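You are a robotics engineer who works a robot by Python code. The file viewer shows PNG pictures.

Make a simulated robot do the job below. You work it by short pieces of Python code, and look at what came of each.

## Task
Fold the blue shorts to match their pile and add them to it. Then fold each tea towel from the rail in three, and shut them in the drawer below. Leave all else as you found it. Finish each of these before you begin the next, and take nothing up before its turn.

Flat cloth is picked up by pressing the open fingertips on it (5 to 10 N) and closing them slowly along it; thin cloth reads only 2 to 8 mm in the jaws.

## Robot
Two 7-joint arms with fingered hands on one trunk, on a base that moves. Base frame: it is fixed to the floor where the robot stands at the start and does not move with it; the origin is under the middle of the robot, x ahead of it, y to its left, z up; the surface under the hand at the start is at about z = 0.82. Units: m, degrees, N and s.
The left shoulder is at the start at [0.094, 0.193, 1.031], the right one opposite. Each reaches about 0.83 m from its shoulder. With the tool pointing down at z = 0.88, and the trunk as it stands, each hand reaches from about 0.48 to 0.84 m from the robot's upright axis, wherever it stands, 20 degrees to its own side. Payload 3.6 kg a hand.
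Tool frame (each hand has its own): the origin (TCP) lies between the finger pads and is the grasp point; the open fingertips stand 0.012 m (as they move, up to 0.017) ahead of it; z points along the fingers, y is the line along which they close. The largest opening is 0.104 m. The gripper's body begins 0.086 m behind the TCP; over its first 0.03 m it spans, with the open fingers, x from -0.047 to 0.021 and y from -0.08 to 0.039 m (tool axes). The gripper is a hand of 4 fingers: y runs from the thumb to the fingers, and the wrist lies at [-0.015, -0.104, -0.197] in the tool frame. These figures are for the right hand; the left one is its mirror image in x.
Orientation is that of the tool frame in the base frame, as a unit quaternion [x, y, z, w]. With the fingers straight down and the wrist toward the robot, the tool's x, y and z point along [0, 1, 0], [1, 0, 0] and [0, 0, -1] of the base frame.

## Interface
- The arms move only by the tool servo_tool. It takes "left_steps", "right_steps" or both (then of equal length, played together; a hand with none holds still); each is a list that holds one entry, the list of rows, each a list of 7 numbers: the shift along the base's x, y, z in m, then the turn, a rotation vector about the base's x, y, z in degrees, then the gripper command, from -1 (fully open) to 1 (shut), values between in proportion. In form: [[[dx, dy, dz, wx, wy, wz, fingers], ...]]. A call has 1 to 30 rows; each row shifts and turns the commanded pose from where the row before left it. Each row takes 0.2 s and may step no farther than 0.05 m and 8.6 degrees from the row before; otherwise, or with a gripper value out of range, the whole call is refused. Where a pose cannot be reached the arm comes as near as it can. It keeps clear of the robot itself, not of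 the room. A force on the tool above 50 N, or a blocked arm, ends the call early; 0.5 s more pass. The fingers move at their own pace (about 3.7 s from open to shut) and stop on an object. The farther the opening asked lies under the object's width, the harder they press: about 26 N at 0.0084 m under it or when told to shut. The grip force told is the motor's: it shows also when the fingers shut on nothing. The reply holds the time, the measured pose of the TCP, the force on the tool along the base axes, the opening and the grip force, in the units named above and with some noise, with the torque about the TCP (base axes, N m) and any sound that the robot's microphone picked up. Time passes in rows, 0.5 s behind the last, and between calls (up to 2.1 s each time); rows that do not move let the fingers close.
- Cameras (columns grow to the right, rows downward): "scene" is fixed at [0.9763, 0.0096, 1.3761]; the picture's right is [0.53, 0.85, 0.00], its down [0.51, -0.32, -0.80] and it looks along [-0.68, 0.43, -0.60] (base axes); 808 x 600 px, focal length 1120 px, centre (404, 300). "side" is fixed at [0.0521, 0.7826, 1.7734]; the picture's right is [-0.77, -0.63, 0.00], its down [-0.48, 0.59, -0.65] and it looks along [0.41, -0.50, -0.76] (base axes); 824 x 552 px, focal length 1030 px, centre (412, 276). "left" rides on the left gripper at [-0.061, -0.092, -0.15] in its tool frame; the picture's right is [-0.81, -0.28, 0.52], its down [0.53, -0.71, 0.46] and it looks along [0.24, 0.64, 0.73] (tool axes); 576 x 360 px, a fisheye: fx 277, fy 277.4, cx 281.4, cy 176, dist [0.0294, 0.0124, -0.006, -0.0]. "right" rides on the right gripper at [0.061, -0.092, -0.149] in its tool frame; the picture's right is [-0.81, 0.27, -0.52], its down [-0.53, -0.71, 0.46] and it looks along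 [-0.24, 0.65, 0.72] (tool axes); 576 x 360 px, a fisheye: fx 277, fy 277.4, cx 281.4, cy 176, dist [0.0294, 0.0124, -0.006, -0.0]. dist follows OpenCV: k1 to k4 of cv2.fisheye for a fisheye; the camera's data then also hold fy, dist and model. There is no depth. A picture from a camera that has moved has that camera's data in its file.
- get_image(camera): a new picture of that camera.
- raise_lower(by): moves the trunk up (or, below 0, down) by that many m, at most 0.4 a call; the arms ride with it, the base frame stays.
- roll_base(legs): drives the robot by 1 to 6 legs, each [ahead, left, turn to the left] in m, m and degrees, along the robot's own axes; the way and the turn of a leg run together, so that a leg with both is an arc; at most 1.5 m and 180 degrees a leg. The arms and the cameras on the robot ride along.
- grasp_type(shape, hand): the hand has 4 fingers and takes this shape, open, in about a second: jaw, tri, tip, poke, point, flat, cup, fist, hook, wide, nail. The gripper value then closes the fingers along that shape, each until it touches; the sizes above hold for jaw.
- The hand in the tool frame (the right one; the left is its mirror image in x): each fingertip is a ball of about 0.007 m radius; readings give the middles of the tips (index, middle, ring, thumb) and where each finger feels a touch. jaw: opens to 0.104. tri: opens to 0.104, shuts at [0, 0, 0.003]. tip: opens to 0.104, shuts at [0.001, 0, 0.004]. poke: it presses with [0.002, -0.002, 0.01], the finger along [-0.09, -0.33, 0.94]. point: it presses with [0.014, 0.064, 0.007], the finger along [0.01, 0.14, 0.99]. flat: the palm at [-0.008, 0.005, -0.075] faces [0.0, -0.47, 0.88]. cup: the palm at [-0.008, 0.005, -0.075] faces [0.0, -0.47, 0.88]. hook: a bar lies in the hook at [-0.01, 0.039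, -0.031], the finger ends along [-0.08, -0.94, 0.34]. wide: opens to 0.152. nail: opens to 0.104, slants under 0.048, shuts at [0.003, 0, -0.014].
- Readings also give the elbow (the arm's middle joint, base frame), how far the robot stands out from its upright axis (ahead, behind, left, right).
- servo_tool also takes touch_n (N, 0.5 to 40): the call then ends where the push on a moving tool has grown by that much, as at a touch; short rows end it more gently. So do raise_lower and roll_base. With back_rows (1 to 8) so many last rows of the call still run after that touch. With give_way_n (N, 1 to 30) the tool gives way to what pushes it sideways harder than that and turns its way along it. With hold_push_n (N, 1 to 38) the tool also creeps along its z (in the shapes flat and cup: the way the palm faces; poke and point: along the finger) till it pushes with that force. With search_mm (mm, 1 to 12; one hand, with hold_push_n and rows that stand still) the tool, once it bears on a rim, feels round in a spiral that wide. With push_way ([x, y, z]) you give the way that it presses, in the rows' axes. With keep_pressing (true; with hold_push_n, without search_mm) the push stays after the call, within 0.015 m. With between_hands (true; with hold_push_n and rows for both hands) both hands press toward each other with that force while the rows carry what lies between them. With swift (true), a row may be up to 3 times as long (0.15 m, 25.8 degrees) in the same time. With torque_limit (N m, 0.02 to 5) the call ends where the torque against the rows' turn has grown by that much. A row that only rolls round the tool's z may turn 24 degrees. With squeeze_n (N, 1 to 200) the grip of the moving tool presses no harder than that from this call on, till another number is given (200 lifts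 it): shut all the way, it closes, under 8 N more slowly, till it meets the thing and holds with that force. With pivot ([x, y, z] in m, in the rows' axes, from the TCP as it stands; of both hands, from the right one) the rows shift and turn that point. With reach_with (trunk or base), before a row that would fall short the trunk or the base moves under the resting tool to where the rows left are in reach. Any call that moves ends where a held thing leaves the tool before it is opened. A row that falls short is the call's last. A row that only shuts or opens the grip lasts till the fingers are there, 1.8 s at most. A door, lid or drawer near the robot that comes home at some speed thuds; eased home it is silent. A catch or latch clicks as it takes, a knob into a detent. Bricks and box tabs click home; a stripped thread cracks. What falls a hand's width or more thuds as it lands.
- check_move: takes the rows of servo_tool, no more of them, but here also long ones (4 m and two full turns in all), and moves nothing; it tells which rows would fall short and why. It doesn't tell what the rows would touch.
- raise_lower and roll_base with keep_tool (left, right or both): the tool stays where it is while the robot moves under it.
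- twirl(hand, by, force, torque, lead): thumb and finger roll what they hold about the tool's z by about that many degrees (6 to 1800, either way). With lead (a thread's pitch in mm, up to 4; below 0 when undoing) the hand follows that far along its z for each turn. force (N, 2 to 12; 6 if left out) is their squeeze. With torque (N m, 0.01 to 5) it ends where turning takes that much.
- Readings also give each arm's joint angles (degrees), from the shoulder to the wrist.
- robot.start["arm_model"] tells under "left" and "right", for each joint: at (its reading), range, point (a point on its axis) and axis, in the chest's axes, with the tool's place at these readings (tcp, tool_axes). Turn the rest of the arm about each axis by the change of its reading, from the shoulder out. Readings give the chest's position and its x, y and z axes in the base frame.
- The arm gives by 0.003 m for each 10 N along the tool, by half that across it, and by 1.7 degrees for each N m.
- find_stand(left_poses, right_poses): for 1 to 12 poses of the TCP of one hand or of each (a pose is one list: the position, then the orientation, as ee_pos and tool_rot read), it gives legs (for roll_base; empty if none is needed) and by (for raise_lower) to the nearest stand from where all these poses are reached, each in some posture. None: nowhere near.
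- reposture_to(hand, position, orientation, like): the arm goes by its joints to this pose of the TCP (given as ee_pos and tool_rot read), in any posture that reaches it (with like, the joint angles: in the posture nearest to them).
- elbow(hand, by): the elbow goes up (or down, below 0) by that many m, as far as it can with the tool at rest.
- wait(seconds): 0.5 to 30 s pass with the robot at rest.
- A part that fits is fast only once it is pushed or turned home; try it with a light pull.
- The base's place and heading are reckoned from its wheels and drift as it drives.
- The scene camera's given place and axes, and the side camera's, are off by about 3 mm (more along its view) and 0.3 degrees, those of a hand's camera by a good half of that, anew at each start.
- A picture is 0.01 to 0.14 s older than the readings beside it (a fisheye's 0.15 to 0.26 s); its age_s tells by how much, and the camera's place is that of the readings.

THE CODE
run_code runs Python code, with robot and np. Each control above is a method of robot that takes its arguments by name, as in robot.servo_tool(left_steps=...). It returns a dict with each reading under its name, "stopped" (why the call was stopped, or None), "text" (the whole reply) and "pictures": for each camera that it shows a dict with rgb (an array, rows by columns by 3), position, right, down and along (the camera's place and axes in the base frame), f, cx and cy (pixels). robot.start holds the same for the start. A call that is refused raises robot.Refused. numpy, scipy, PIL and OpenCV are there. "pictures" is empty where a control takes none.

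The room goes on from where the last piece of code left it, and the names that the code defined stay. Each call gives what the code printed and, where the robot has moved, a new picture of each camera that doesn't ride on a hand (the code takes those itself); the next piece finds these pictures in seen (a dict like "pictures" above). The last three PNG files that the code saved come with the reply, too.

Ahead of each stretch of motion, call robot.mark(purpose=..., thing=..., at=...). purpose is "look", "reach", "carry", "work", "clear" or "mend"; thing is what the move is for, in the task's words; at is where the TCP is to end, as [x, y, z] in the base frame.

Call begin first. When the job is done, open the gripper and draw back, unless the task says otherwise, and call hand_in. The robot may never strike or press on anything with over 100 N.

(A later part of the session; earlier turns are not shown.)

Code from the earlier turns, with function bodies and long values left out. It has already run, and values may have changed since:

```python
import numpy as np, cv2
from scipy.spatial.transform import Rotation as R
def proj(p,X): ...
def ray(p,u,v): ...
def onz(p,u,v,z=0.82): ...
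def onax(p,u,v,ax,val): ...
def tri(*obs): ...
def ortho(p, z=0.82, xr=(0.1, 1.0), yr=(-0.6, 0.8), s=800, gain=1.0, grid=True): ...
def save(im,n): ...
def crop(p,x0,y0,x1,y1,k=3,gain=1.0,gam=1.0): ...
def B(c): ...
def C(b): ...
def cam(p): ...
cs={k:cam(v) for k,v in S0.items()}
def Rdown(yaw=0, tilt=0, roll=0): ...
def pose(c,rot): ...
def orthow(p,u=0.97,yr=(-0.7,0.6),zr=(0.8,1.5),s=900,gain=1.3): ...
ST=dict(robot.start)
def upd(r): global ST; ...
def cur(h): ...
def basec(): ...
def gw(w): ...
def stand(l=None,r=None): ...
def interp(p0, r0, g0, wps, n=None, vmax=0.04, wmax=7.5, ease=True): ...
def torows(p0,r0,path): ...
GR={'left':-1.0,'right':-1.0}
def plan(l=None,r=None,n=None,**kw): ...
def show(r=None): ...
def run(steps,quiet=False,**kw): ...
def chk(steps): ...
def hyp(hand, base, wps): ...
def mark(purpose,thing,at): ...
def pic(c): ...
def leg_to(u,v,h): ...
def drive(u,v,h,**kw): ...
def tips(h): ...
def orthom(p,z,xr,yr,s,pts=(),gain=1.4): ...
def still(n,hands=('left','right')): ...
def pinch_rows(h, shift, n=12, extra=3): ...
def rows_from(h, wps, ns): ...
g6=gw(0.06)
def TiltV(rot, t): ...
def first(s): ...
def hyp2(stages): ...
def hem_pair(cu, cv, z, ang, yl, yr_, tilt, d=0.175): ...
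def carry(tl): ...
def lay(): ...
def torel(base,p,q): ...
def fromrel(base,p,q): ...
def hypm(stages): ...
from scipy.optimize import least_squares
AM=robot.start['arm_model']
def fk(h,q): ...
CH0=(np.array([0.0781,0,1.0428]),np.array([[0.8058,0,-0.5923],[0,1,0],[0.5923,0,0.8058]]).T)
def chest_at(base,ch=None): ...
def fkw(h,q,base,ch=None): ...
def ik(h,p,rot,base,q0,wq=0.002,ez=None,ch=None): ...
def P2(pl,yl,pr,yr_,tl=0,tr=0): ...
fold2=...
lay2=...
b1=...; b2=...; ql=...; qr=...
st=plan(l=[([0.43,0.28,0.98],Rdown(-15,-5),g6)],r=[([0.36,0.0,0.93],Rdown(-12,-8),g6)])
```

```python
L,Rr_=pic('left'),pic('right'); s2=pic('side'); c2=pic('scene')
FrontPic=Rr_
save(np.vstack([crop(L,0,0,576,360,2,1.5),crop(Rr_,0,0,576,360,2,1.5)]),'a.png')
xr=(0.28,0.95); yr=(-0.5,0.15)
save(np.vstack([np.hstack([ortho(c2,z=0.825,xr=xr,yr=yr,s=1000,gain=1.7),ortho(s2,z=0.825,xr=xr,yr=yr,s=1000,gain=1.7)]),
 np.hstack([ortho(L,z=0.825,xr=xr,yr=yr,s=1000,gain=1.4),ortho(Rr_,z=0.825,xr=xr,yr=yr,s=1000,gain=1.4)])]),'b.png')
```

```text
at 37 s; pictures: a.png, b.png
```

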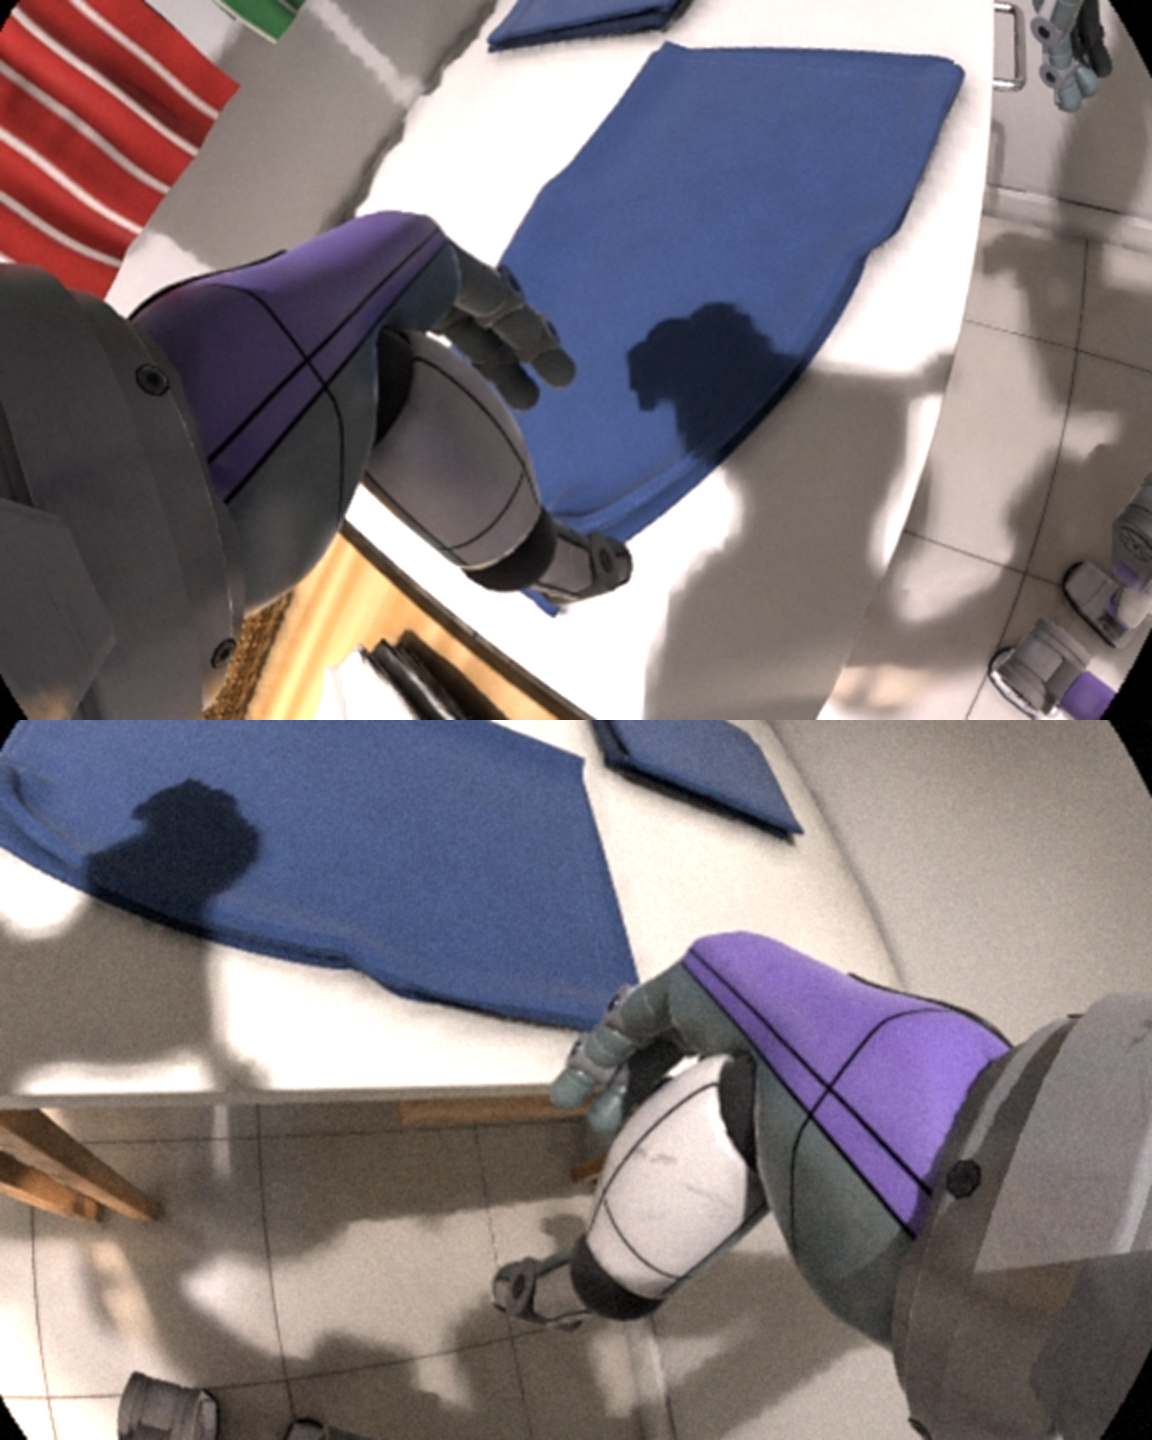

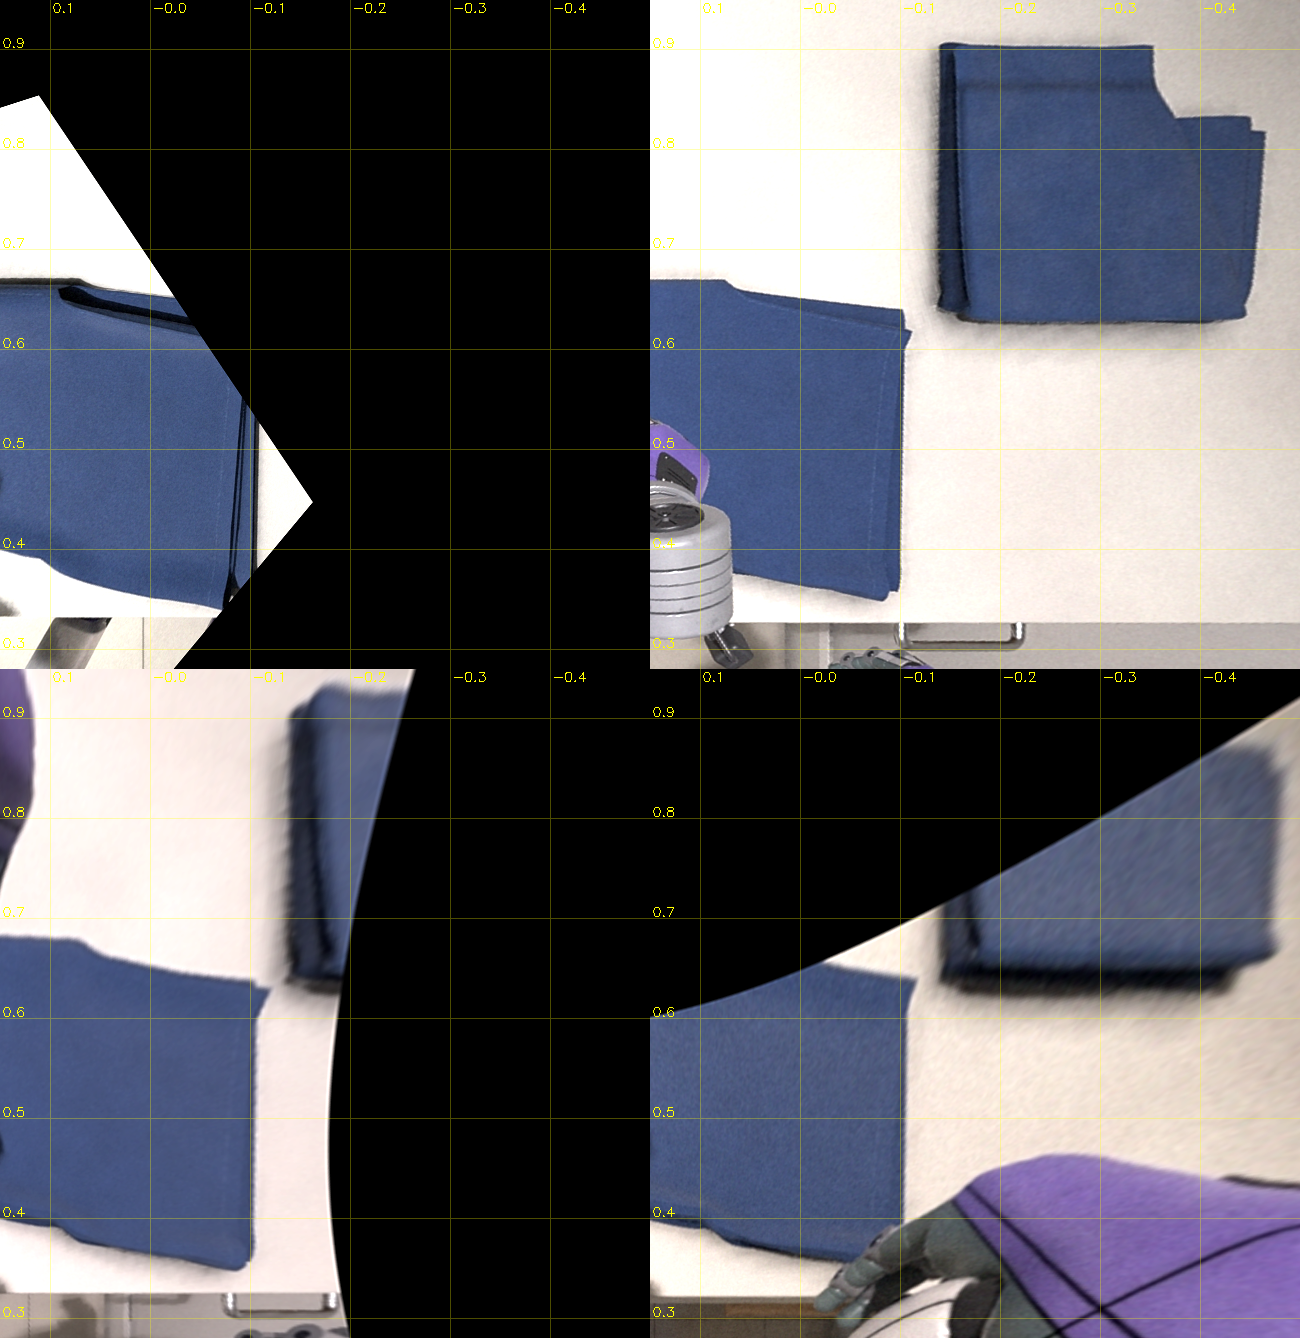

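```python
mark('reach','blue shorts, hem corners',[0.565,-0.01,0.94])
tp=np.array([0.565,-0.01,0.94]); tq=Rdown(-72)
like=ik('left',tp,tq,basec(),[128,17,-78,45,94,-65,-19])[0]
ps=pose(tp,tq)
try:
    r=upd(robot.reposture_to(hand='left',position=ps[:3],orientation=ps[3:],like=like.tolist())); show(r)
except robot.Refused as e: print('refused',e)
```

```text
left [ 0.5647 -0.0095  0.9403] y [ 0.31 -0.95 -0.  ] z [ 0.  0. -1.] F [0.4 0.1 0.2] w 0.0593 gf 0.1 q [131.1, 18.0, -76.5, 59.0, 91.0, -68.4, -8.2] elb [0.4  0.33 1.06]
right [0.2555 0.052  0.9302] y [ 0.8  -0.58 -0.14] z [-0.12  0.08 -0.99] F [ 0.5  0.1 -0.1] w 0.0588 gf 0.2 q [147.2, 32.0, -83.5, 137.4, 89.3, -102.4, 115.9] elb [ 0.12 -0.2   1.14]
base [ -0.069   0.249 -23.5  ] chest [1.000e-03 2.170e-01 1.044e+00] t 41.5
at 41 s; pictures: scene, side
```

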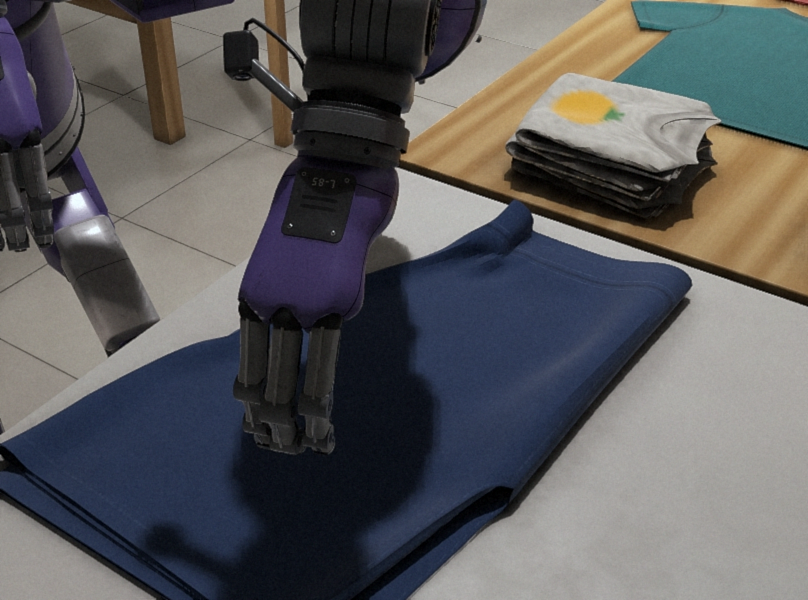

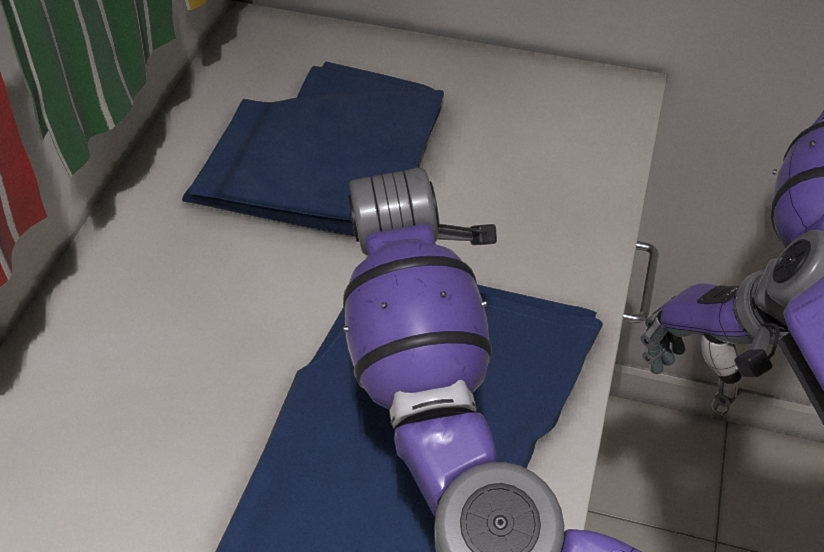

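```python
c4=pic('scene')
save(np.hstack([crop(c2,480,40,740,240,3,1.3),crop(c4,480,40,740,240,3,1.3)]),'a.png')
print(r['text'])
print(onz(c2,583,100,0.875),onz(c4,585,105,0.875))
```

```text
t: 41.5
left_ee_pos: [0.5198, 0.221, 0.9403]
left_tool_rot: [0.934, 0.358, 0.002, -0.001]
left_force: [0.3, 0.2, 0.2]
left_wrist_torque: [-0.02, 0.04, -0.03]
left_gripper_width: 0.0593
left_grip_force: 0.1
left_shape: jaw
left_fingertips: [[-0.0053, 0.0374, 0.004], [0.0111, 0.0374, 0.0042], [0.0283, 0.037, -0.0002], [-0.0004, -0.0377, 0.0029]]
left_joint angles: [131.1, 18.0, -76.5, 59.0, 91.0, -68.4, -8.2]
left_elbow: [0.229, 0.466, 1.064]
right_ee_pos: [0.2123, 0.1514, 0.9302]
right_tool_rot: [0.773, 0.63, -0.047, -0.053]
right_force: [0.4, 0.3, -0.1]
right_wrist_torque: [-0.03, 0.06, -0.01]
right_gripper_width: 0.0588
right_grip_force: 0.2
right_shape: jaw
right_fingertips: [[0.0064, 0.0362, 0.0036], [-0.0112, 0.037, 0.0042], [-0.0265, 0.0373, 0.001], [0.0, -0.0385, 0.0026]]
right_joint angles: [147.2, 32.0, -83.5, 137.4, 89.3, -102.4, 115.9]
right_elbow: [0.194, -0.13, 1.135]
trunk travel left (down, up): [-0.259, 0.277]
robot x, y, heading: [-0.1643, 0.199, 0.5]
stands out: [0.76, 0.29, 0.34, 0.4]
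chest position: [-0.0872, 0.1992, 1.0436]
chest axes: [[0.806, 0.0115, -0.5917], [-0.0143, 0.9999, 0.0], [0.5917, 0.0085, 0.8061]]
[0.48024237 0.54515387 0.875     ] [0.48676757 0.53649074 0.875     ]
at 41 s; pictures: a.png
```

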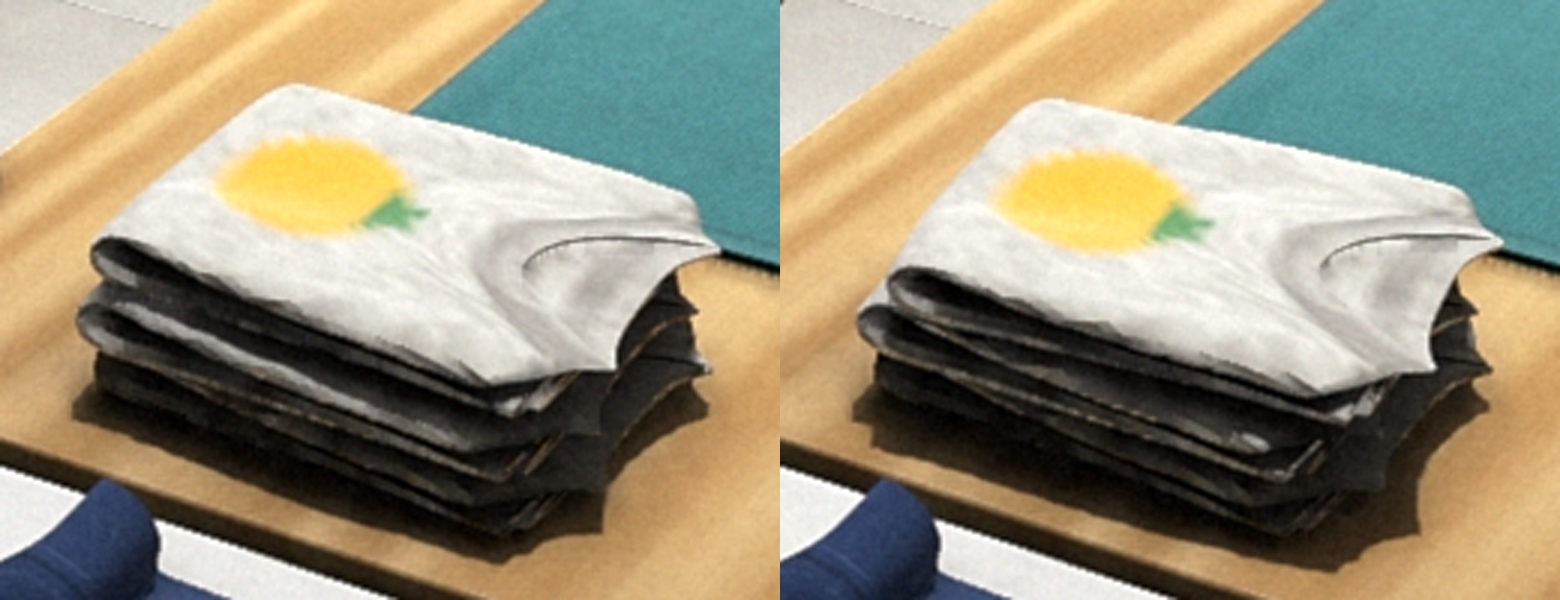

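```python
fold2=[P2([0.578,-0.057,0.87],-75,[0.403,-0.04,0.87],-55),P2([0.578,-0.057,0.835],-75,[0.403,-0.04,0.835],-55),
       P2([0.57,0.10,0.96],-70,[0.39,0.10,0.96],-45),P2([0.57,0.27,0.86],-65,[0.39,0.27,0.86],-20),P2([0.57,0.27,0.92],-65,[0.39,0.27,0.92],-20),
       P2([0.63,0.14,0.9],-85,[0.43,0.14,0.9],-60),P2([0.63,0.14,0.835],-85,[0.43,0.14,0.835],-60),
       hem_pair(0.53,0.17,1.0,-90,-85,-60,10,0.2),hem_pair(0.53,0.12,1.14,-60,-60,-35,25,0.2),hem_pair(0.53,0.0,1.15,-20,-30,0,35,0.2)]
print(hyp2([(basec(),fold2),((0.2,0.0,-23),lay2)]))
st=plan(l=[([0.578,-0.055,0.885],Rdown(-75),g6),([0.578,-0.057,0.848],Rdown(-75),g6)],
        r=[([0.385,-0.03,0.895],Rdown(-53),g6),([0.403,-0.04,0.848],Rdown(-55),g6)],vmax=0.035)
t=chk(st)
if t.startswith('every'):
    mark('reach','blue shorts, hem corners',[0.578,-0.057,0.838])
    r=run(st)
    L,Rr_=pic('left'),pic('right')
    a=orthom(L,0.83,(0.3,0.7),(-0.2,0.1),1800,tips('left')); b=orthom(Rr_,0.83,(0.3,0.7),(-0.2,0.1),1800,tips('right'))
    save(np.hstack([a,b]),'a.png')
```

```text
every row is in reach
check: every row is in reach
left fingertips at the last pose, as now bent (base frame): [[0.57, 0.15, 0.844], [0.583, 0.161, 0.844], [0.597, 0.172, 0.848], [0.528, 0.212, 0.845]]
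right fingertips at the last pose, as now bent (base frame): [[0.419, 0.113, 0.844], [0.411, 0.098, 0.844], [0.402, 0.085, 0.847], [0.352, 0.147, 0.845]]
   left joints allow a turn about the tool's z of [10.0, -50.0]
   right joints allow a turn about the tool's z of [60.0, -230.0]
left [ 0.5783 -0.057   0.8481] y [ 0.26 -0.96 -0.  ] z [-0.01  0.   -1.  ] F [ 0.5  0.1 -0.2] w 0.0593 gf 0.2 q [122.9, 6.0, -75.5, 39.7, 90.0, -61.7, -21.5] elb [0.38 0.27 1.02]
right [ 0.4031 -0.0405  0.8476] y [ 0.57 -0.82  0.  ] z [ 0.  0. -1.] F [0.3 0.1 0.1] w 0.0588 gf 0.0 q [136.9, 28.2, -99.8, 110.5, 63.1, -97.2, 113.1] elb [ 0.15 -0.19  1.08]
base [ -0.069   0.249 -23.5  ] chest [1.000e-03 2.180e-01 1.043e+00] t 43.7
at 44 s; pictures: scene, side, a.png
```

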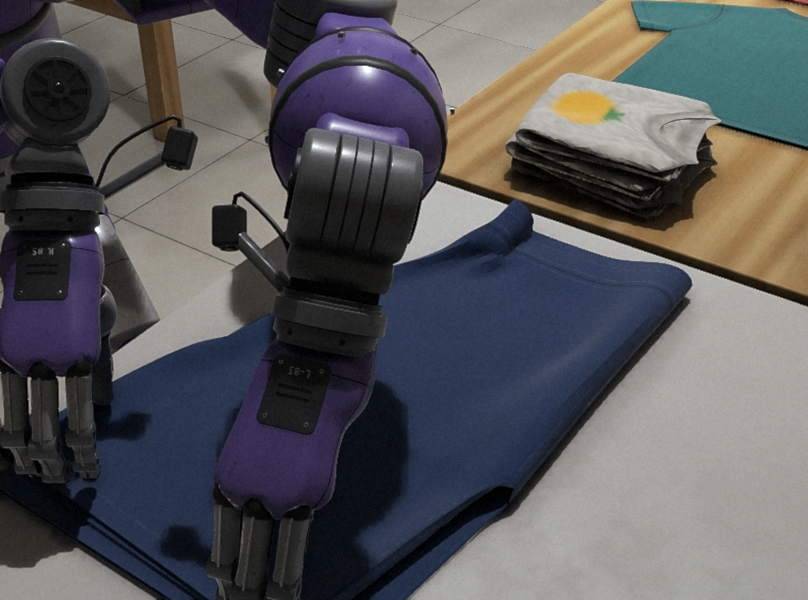

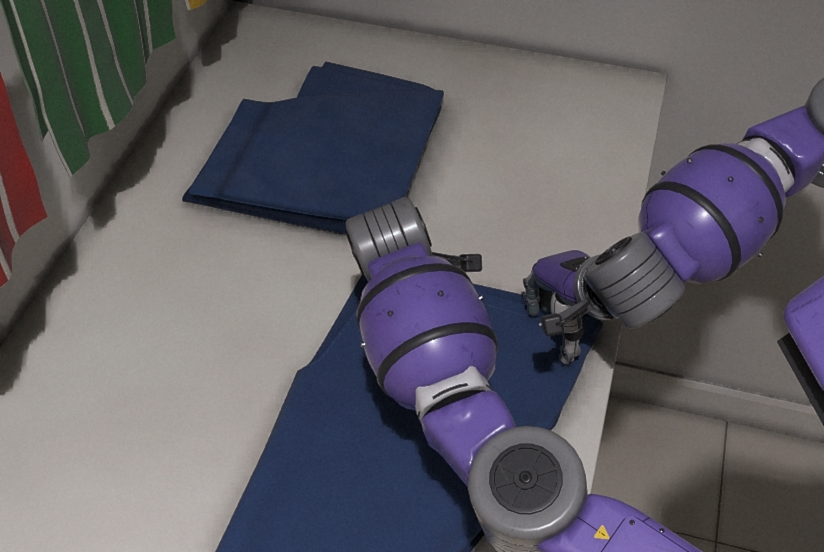

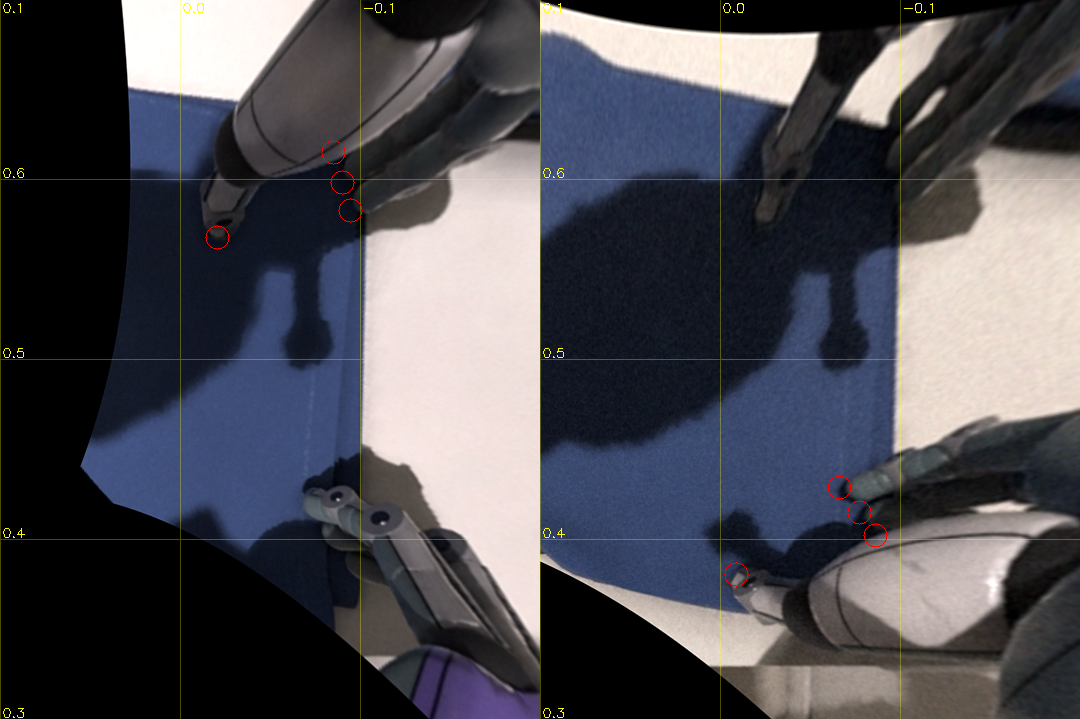

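```python
mark('work','blue shorts, pinch the hems',[0.57,-0.03,0.836])
def press_pinch(shifts,F=8,n0=6,n=13,extra=3,quiet=False):
    st={h+'_steps':[[[0,0,0,0,0,0,GR[h]]]*n0+pinch_rows(h,s,n,extra)[0]] for h,s in shifts.items()}
    return run(st,hold_push_n=F,quiet=quiet)
r=press_pinch({'left':[-0.007,0.027,0],'right':[-0.002,0.024,0]},n0=7)
print(ST['left_fingertips'],ST['right_fingertips'])
L,Rr_=pic('left'),pic('right')
save(np.vstack([crop(L,0,0,576,360,2,1.8),crop(Rr_,0,0,576,360,2,1.8)]),'a.png')
```

```text
left_mean force [0.85, -2.8, 9.18]
   right_mean force [1.81, -1.61, 8.91]
   left joints allow a turn about the tool's z of [20.0, -50.0]
   right joints allow a turn about the tool's z of [60.0, -230.0]
left [ 0.5701 -0.0325  0.8349] y [ 0.26 -0.97  0.01] z [-0.   -0.01 -1.  ] F [-1.1 -2.6  8.6] w 0.0106 gf 26.2 q [120.0, 14.0, -75.7, 53.1, 87.6, -60.1, -16.1] elb [0.39 0.31 1.  ]
right [ 0.4011 -0.0165  0.8342] y [ 0.57 -0.82  0.01] z [ 0.01 -0.   -1.  ] F [ 0.8 -2.2  8.9] w 0.0077 gf 26.0 q [134.5, 24.8, -99.6, 111.0, 61.5, -98.9, 117.0] elb [ 0.17 -0.18  1.07]
base [ -0.069   0.249 -23.5  ] chest [0.    0.218 1.043] t 48.8
[[-0.0036, 0.013, 0.0028], [0.0117, 0.0119, 0.0034], [0.0262, 0.0094, 0.0], [-0.0011, -0.0003, -0.0007]] [[0.005, 0.0124, 0.0037], [-0.0109, 0.009, 0.0021], [-0.0272, 0.008, 0.0007], [0.0013, -0.0009, -0.0009]]
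at 50 s; pictures: scene, side, a.png
```

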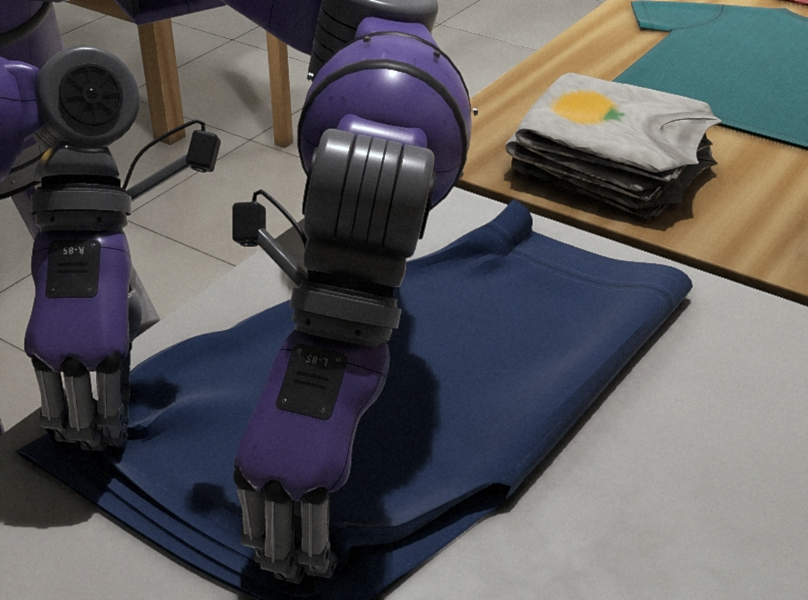

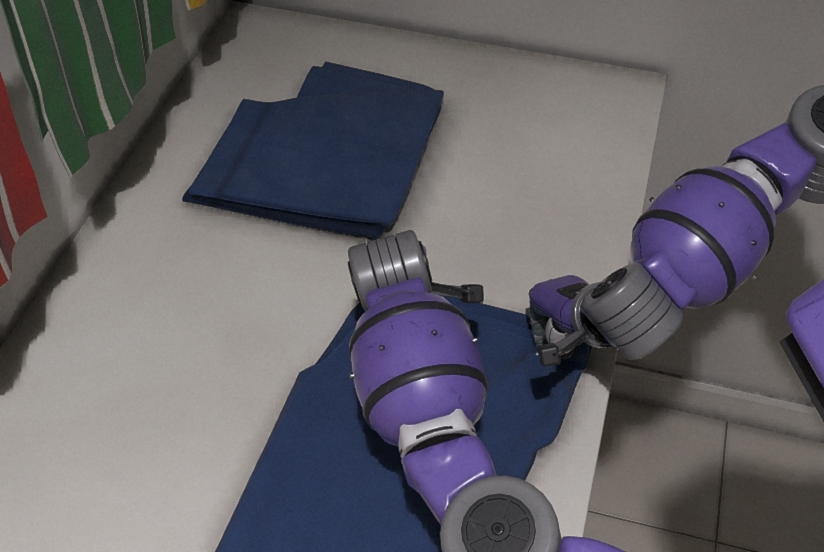

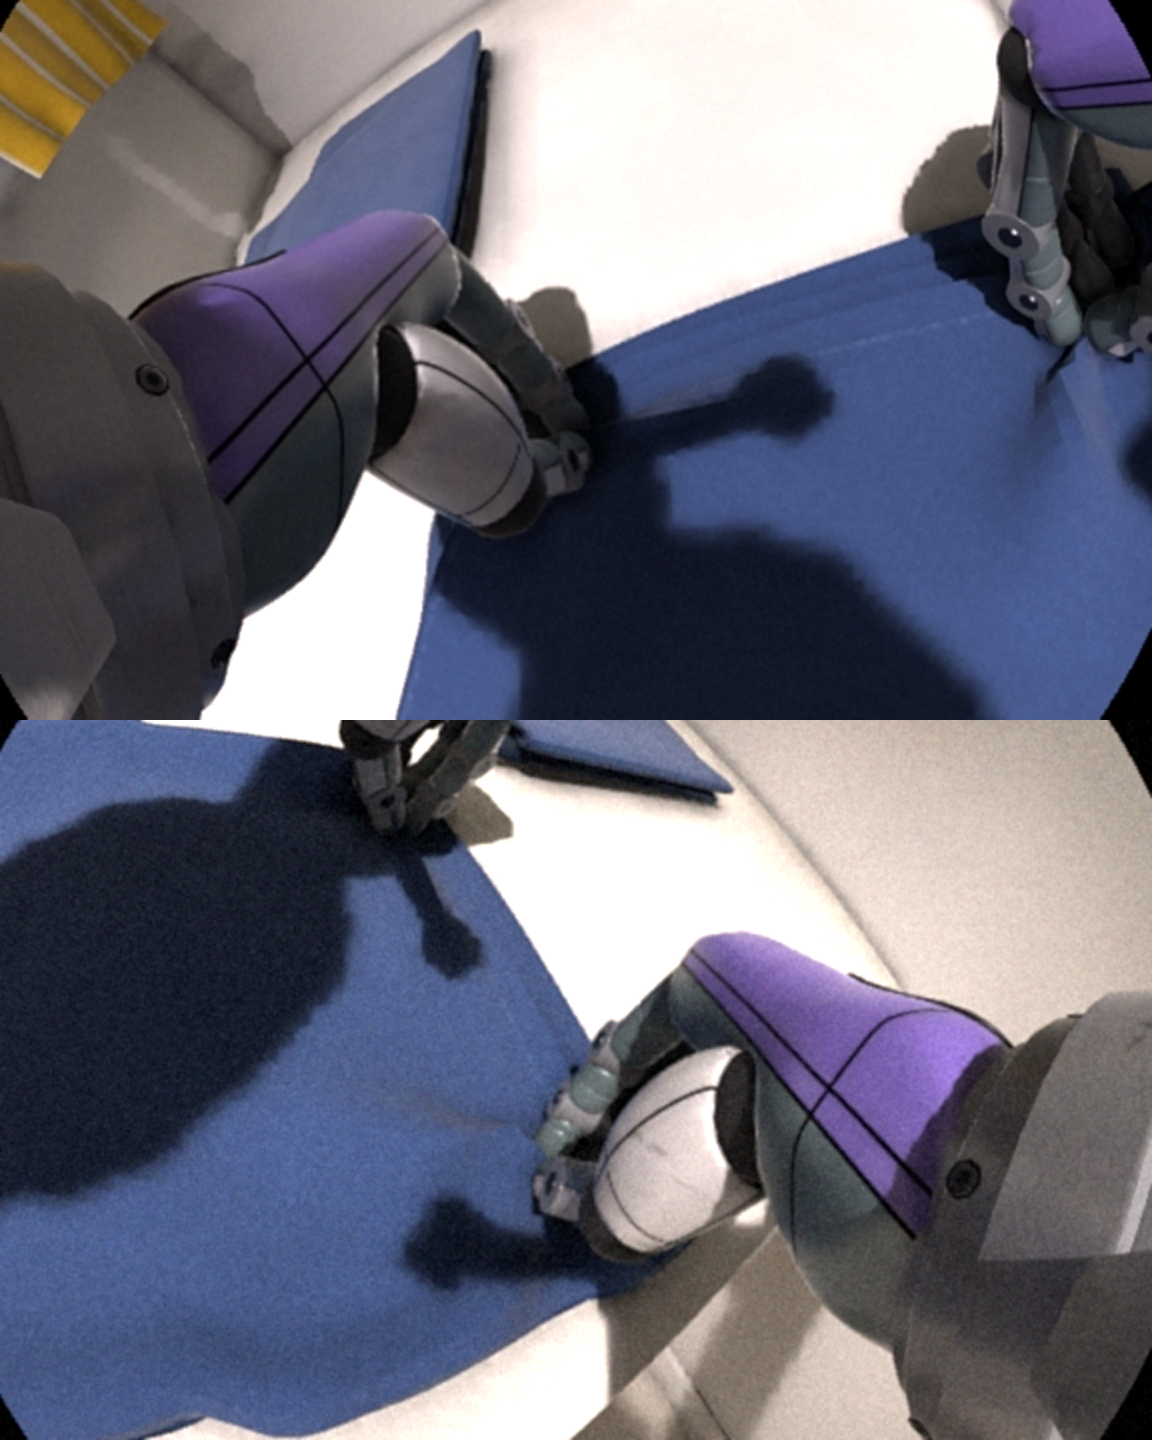

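```python
mark('work','blue shorts, fold the hems over to the waist',[0.57,0.0,0.90])
st=plan(l=[([0.57,-0.025,0.865],Rdown(-75),1),([0.57,-0.005,0.90],Rdown(-74),1)],
        r=[([0.401,-0.01,0.865],Rdown(-55),1),([0.401,0.01,0.90],Rdown(-54),1)],vmax=0.016)
r=run(st)
L,Rr_=pic('left'),pic('right'); c2=pic('scene')
save(np.vstack([crop(L,0,0,576,360,2,1.8),crop(Rr_,0,0,576,360,2,1.8)]),'a.png')
save(crop(c2,0,300,560,600,2,3),'b.png')
```

```text
left joints allow a turn about the tool's z of [30.0, -50.0]
   right joints allow a turn about the tool's z of [60.0, -230.0]
left [ 0.5715 -0.0028  0.8943] y [ 0.27 -0.96 -0.01] z [ 0.    0.01 -1.  ] F [-0.5  0.  -0.5] w 0.0055 gf 26.2 q [125.4, 19.0, -74.5, 59.4, 88.8, -66.6, -12.4] elb [0.4  0.34 1.03]
right [0.4005 0.0095 0.8953] y [ 0.59 -0.81 -0.01] z [-0.01 -0.   -1.  ] F [ 0.4 -0.1 -0.2] w 0.0053 gf 26.2 q [143.3, 20.9, -97.2, 108.8, 72.2, -101.1, 115.1] elb [ 0.17 -0.16  1.12]
base [ -0.069   0.249 -23.5  ] chest [0.002 0.217 1.043] t 51.9
at 53 s; pictures: scene, side, a.png, b.png
```

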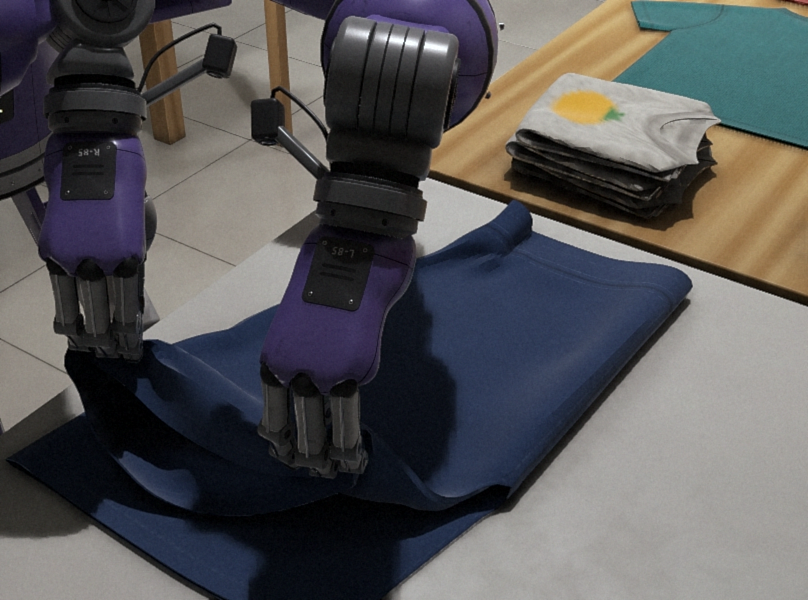

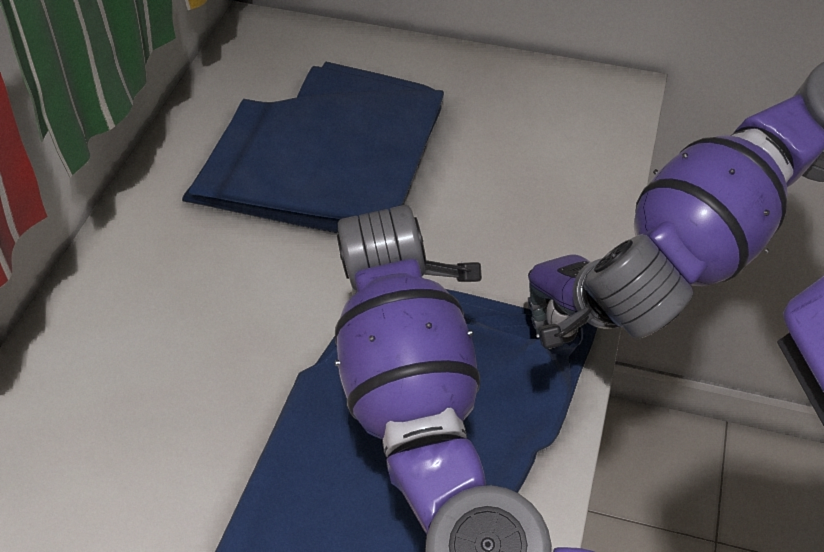

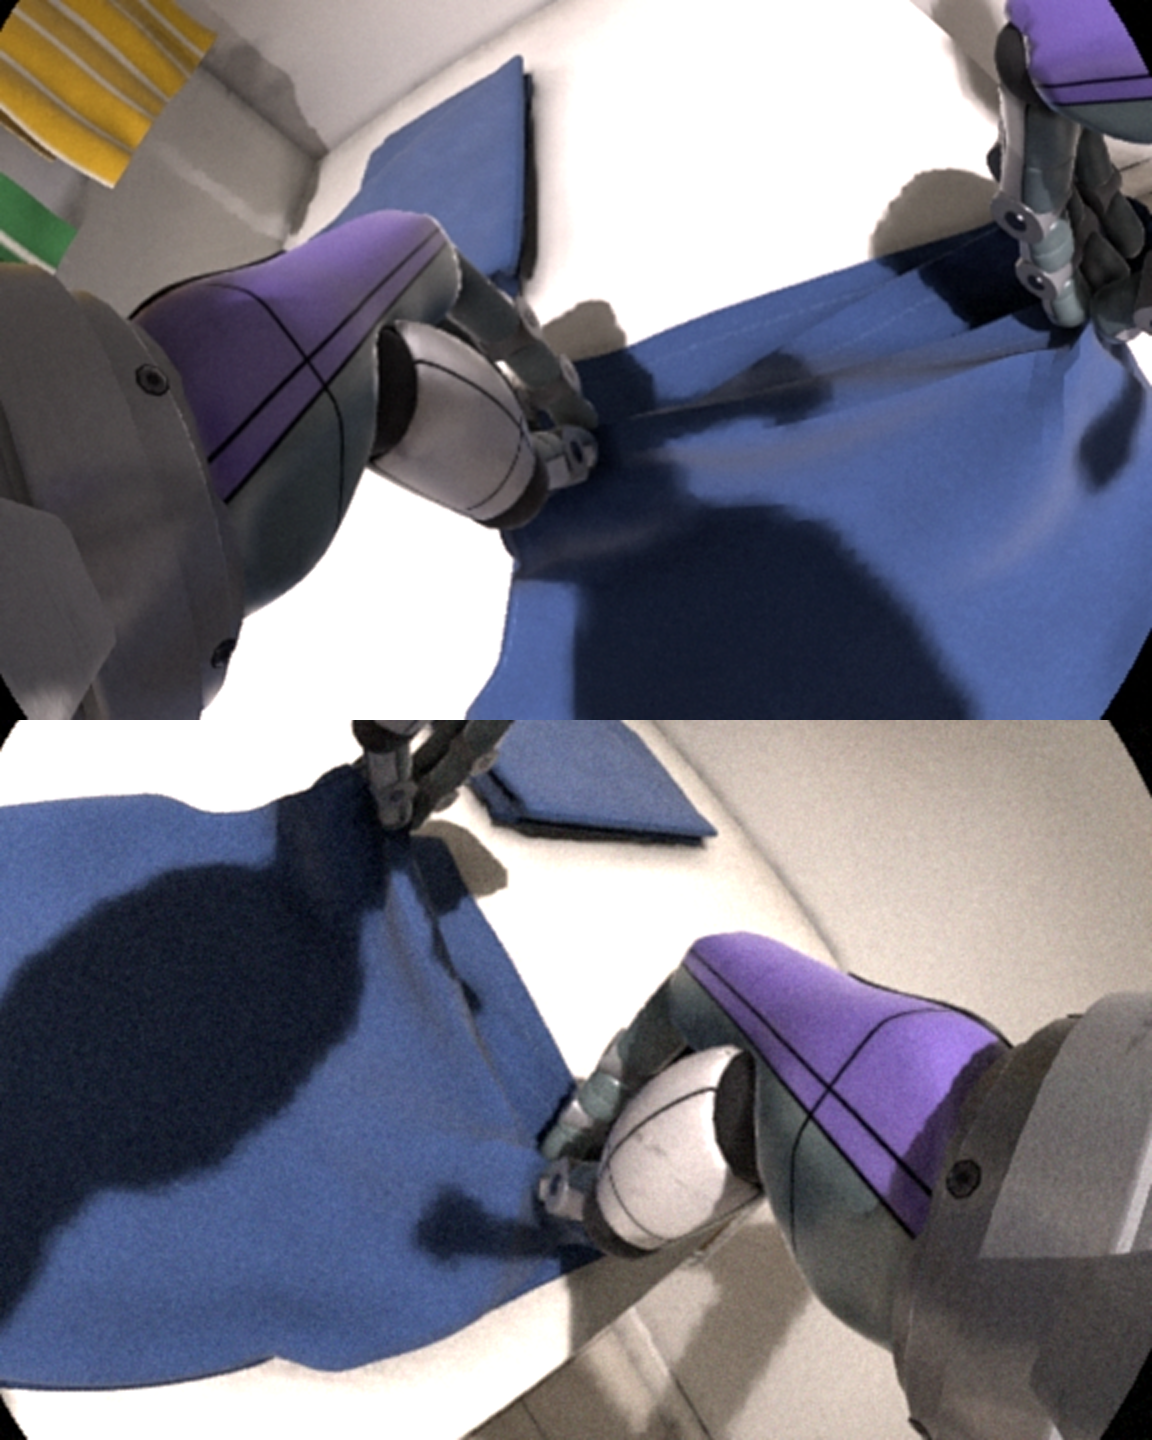

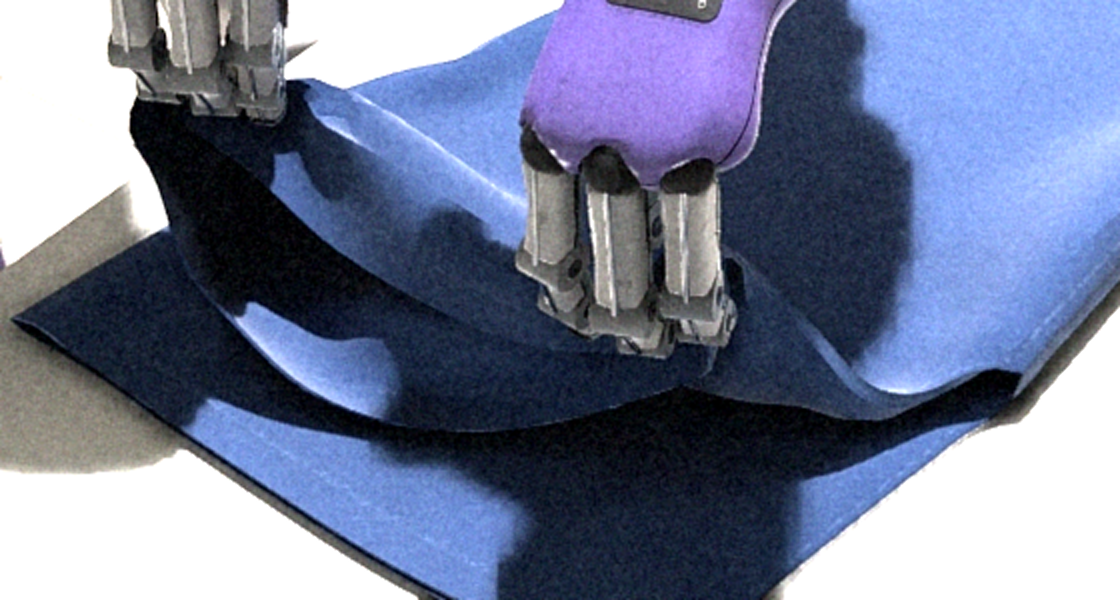

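```python
mark('work','blue shorts, fold the upper leg over to the waist',[0.57,0.238,0.86])
st=plan(l=[([0.571,0.06,0.935],Rdown(-72),1),([0.571,0.16,0.925],Rdown(-70),1),([0.571,0.24,0.858],Rdown(-68),1)],
        r=[([0.40,0.065,0.935],Rdown(-50),1),([0.40,0.16,0.925],Rdown(-45),1),([0.40,0.232,0.858],Rdown(-40),1)],vmax=0.024)
t=chk(st)
if t.startswith('every'):
    r=run(st)
    L,Rr_=pic('left'),pic('right'); c2=pic('scene')
    save(np.vstack([crop(L,0,0,576,360,2,1.8),crop(Rr_,0,0,576,360,2,1.8)]),'a.png')
    save(crop(c2,0,180,720,600,2,2.6),'b.png')
```

```text
check: every row is in reach
left fingertips at the last pose, as now bent (base frame): [[0.424, 0.435, 0.854], [0.436, 0.455, 0.856], [0.446, 0.468, 0.858], [0.424, 0.446, 0.859]]
right fingertips at the last pose, as now bent (base frame): [[0.284, 0.373, 0.854], [0.272, 0.363, 0.857], [0.268, 0.347, 0.858], [0.27, 0.375, 0.858]]
   left joints allow a turn about the tool's z of [70.0, -160.0]
   right joints allow a turn about the tool's z of [20.0, -190.0]
left [0.5715 0.2396 0.8579] y [ 0.37 -0.93 -0.  ] z [ 0.  0. -1.] F [-0.5 -0.8  0.7] w 0.0022 gf 25.7 q [114.5, 60.1, -69.5, 92.6, 93.7, -64.6, -15.3] elb [0.36 0.55 1.01]
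right [0.3993 0.2326 0.8575] y [ 0.76 -0.65  0.  ] z [ 0.  0. -1.] F [ 0.8 -0.5  0.2] w 0.0041 gf 26.0 q [140.5, -13.0, -96.7, 94.9, 72.2, -99.8, 123.1] elb [0.24 0.01 1.1 ]
base [ -0.069   0.249 -23.5  ] chest [1.000e-03 2.170e-01 1.044e+00] t 57.5
at 58 s; pictures: scene, side, a.png, b.png
```

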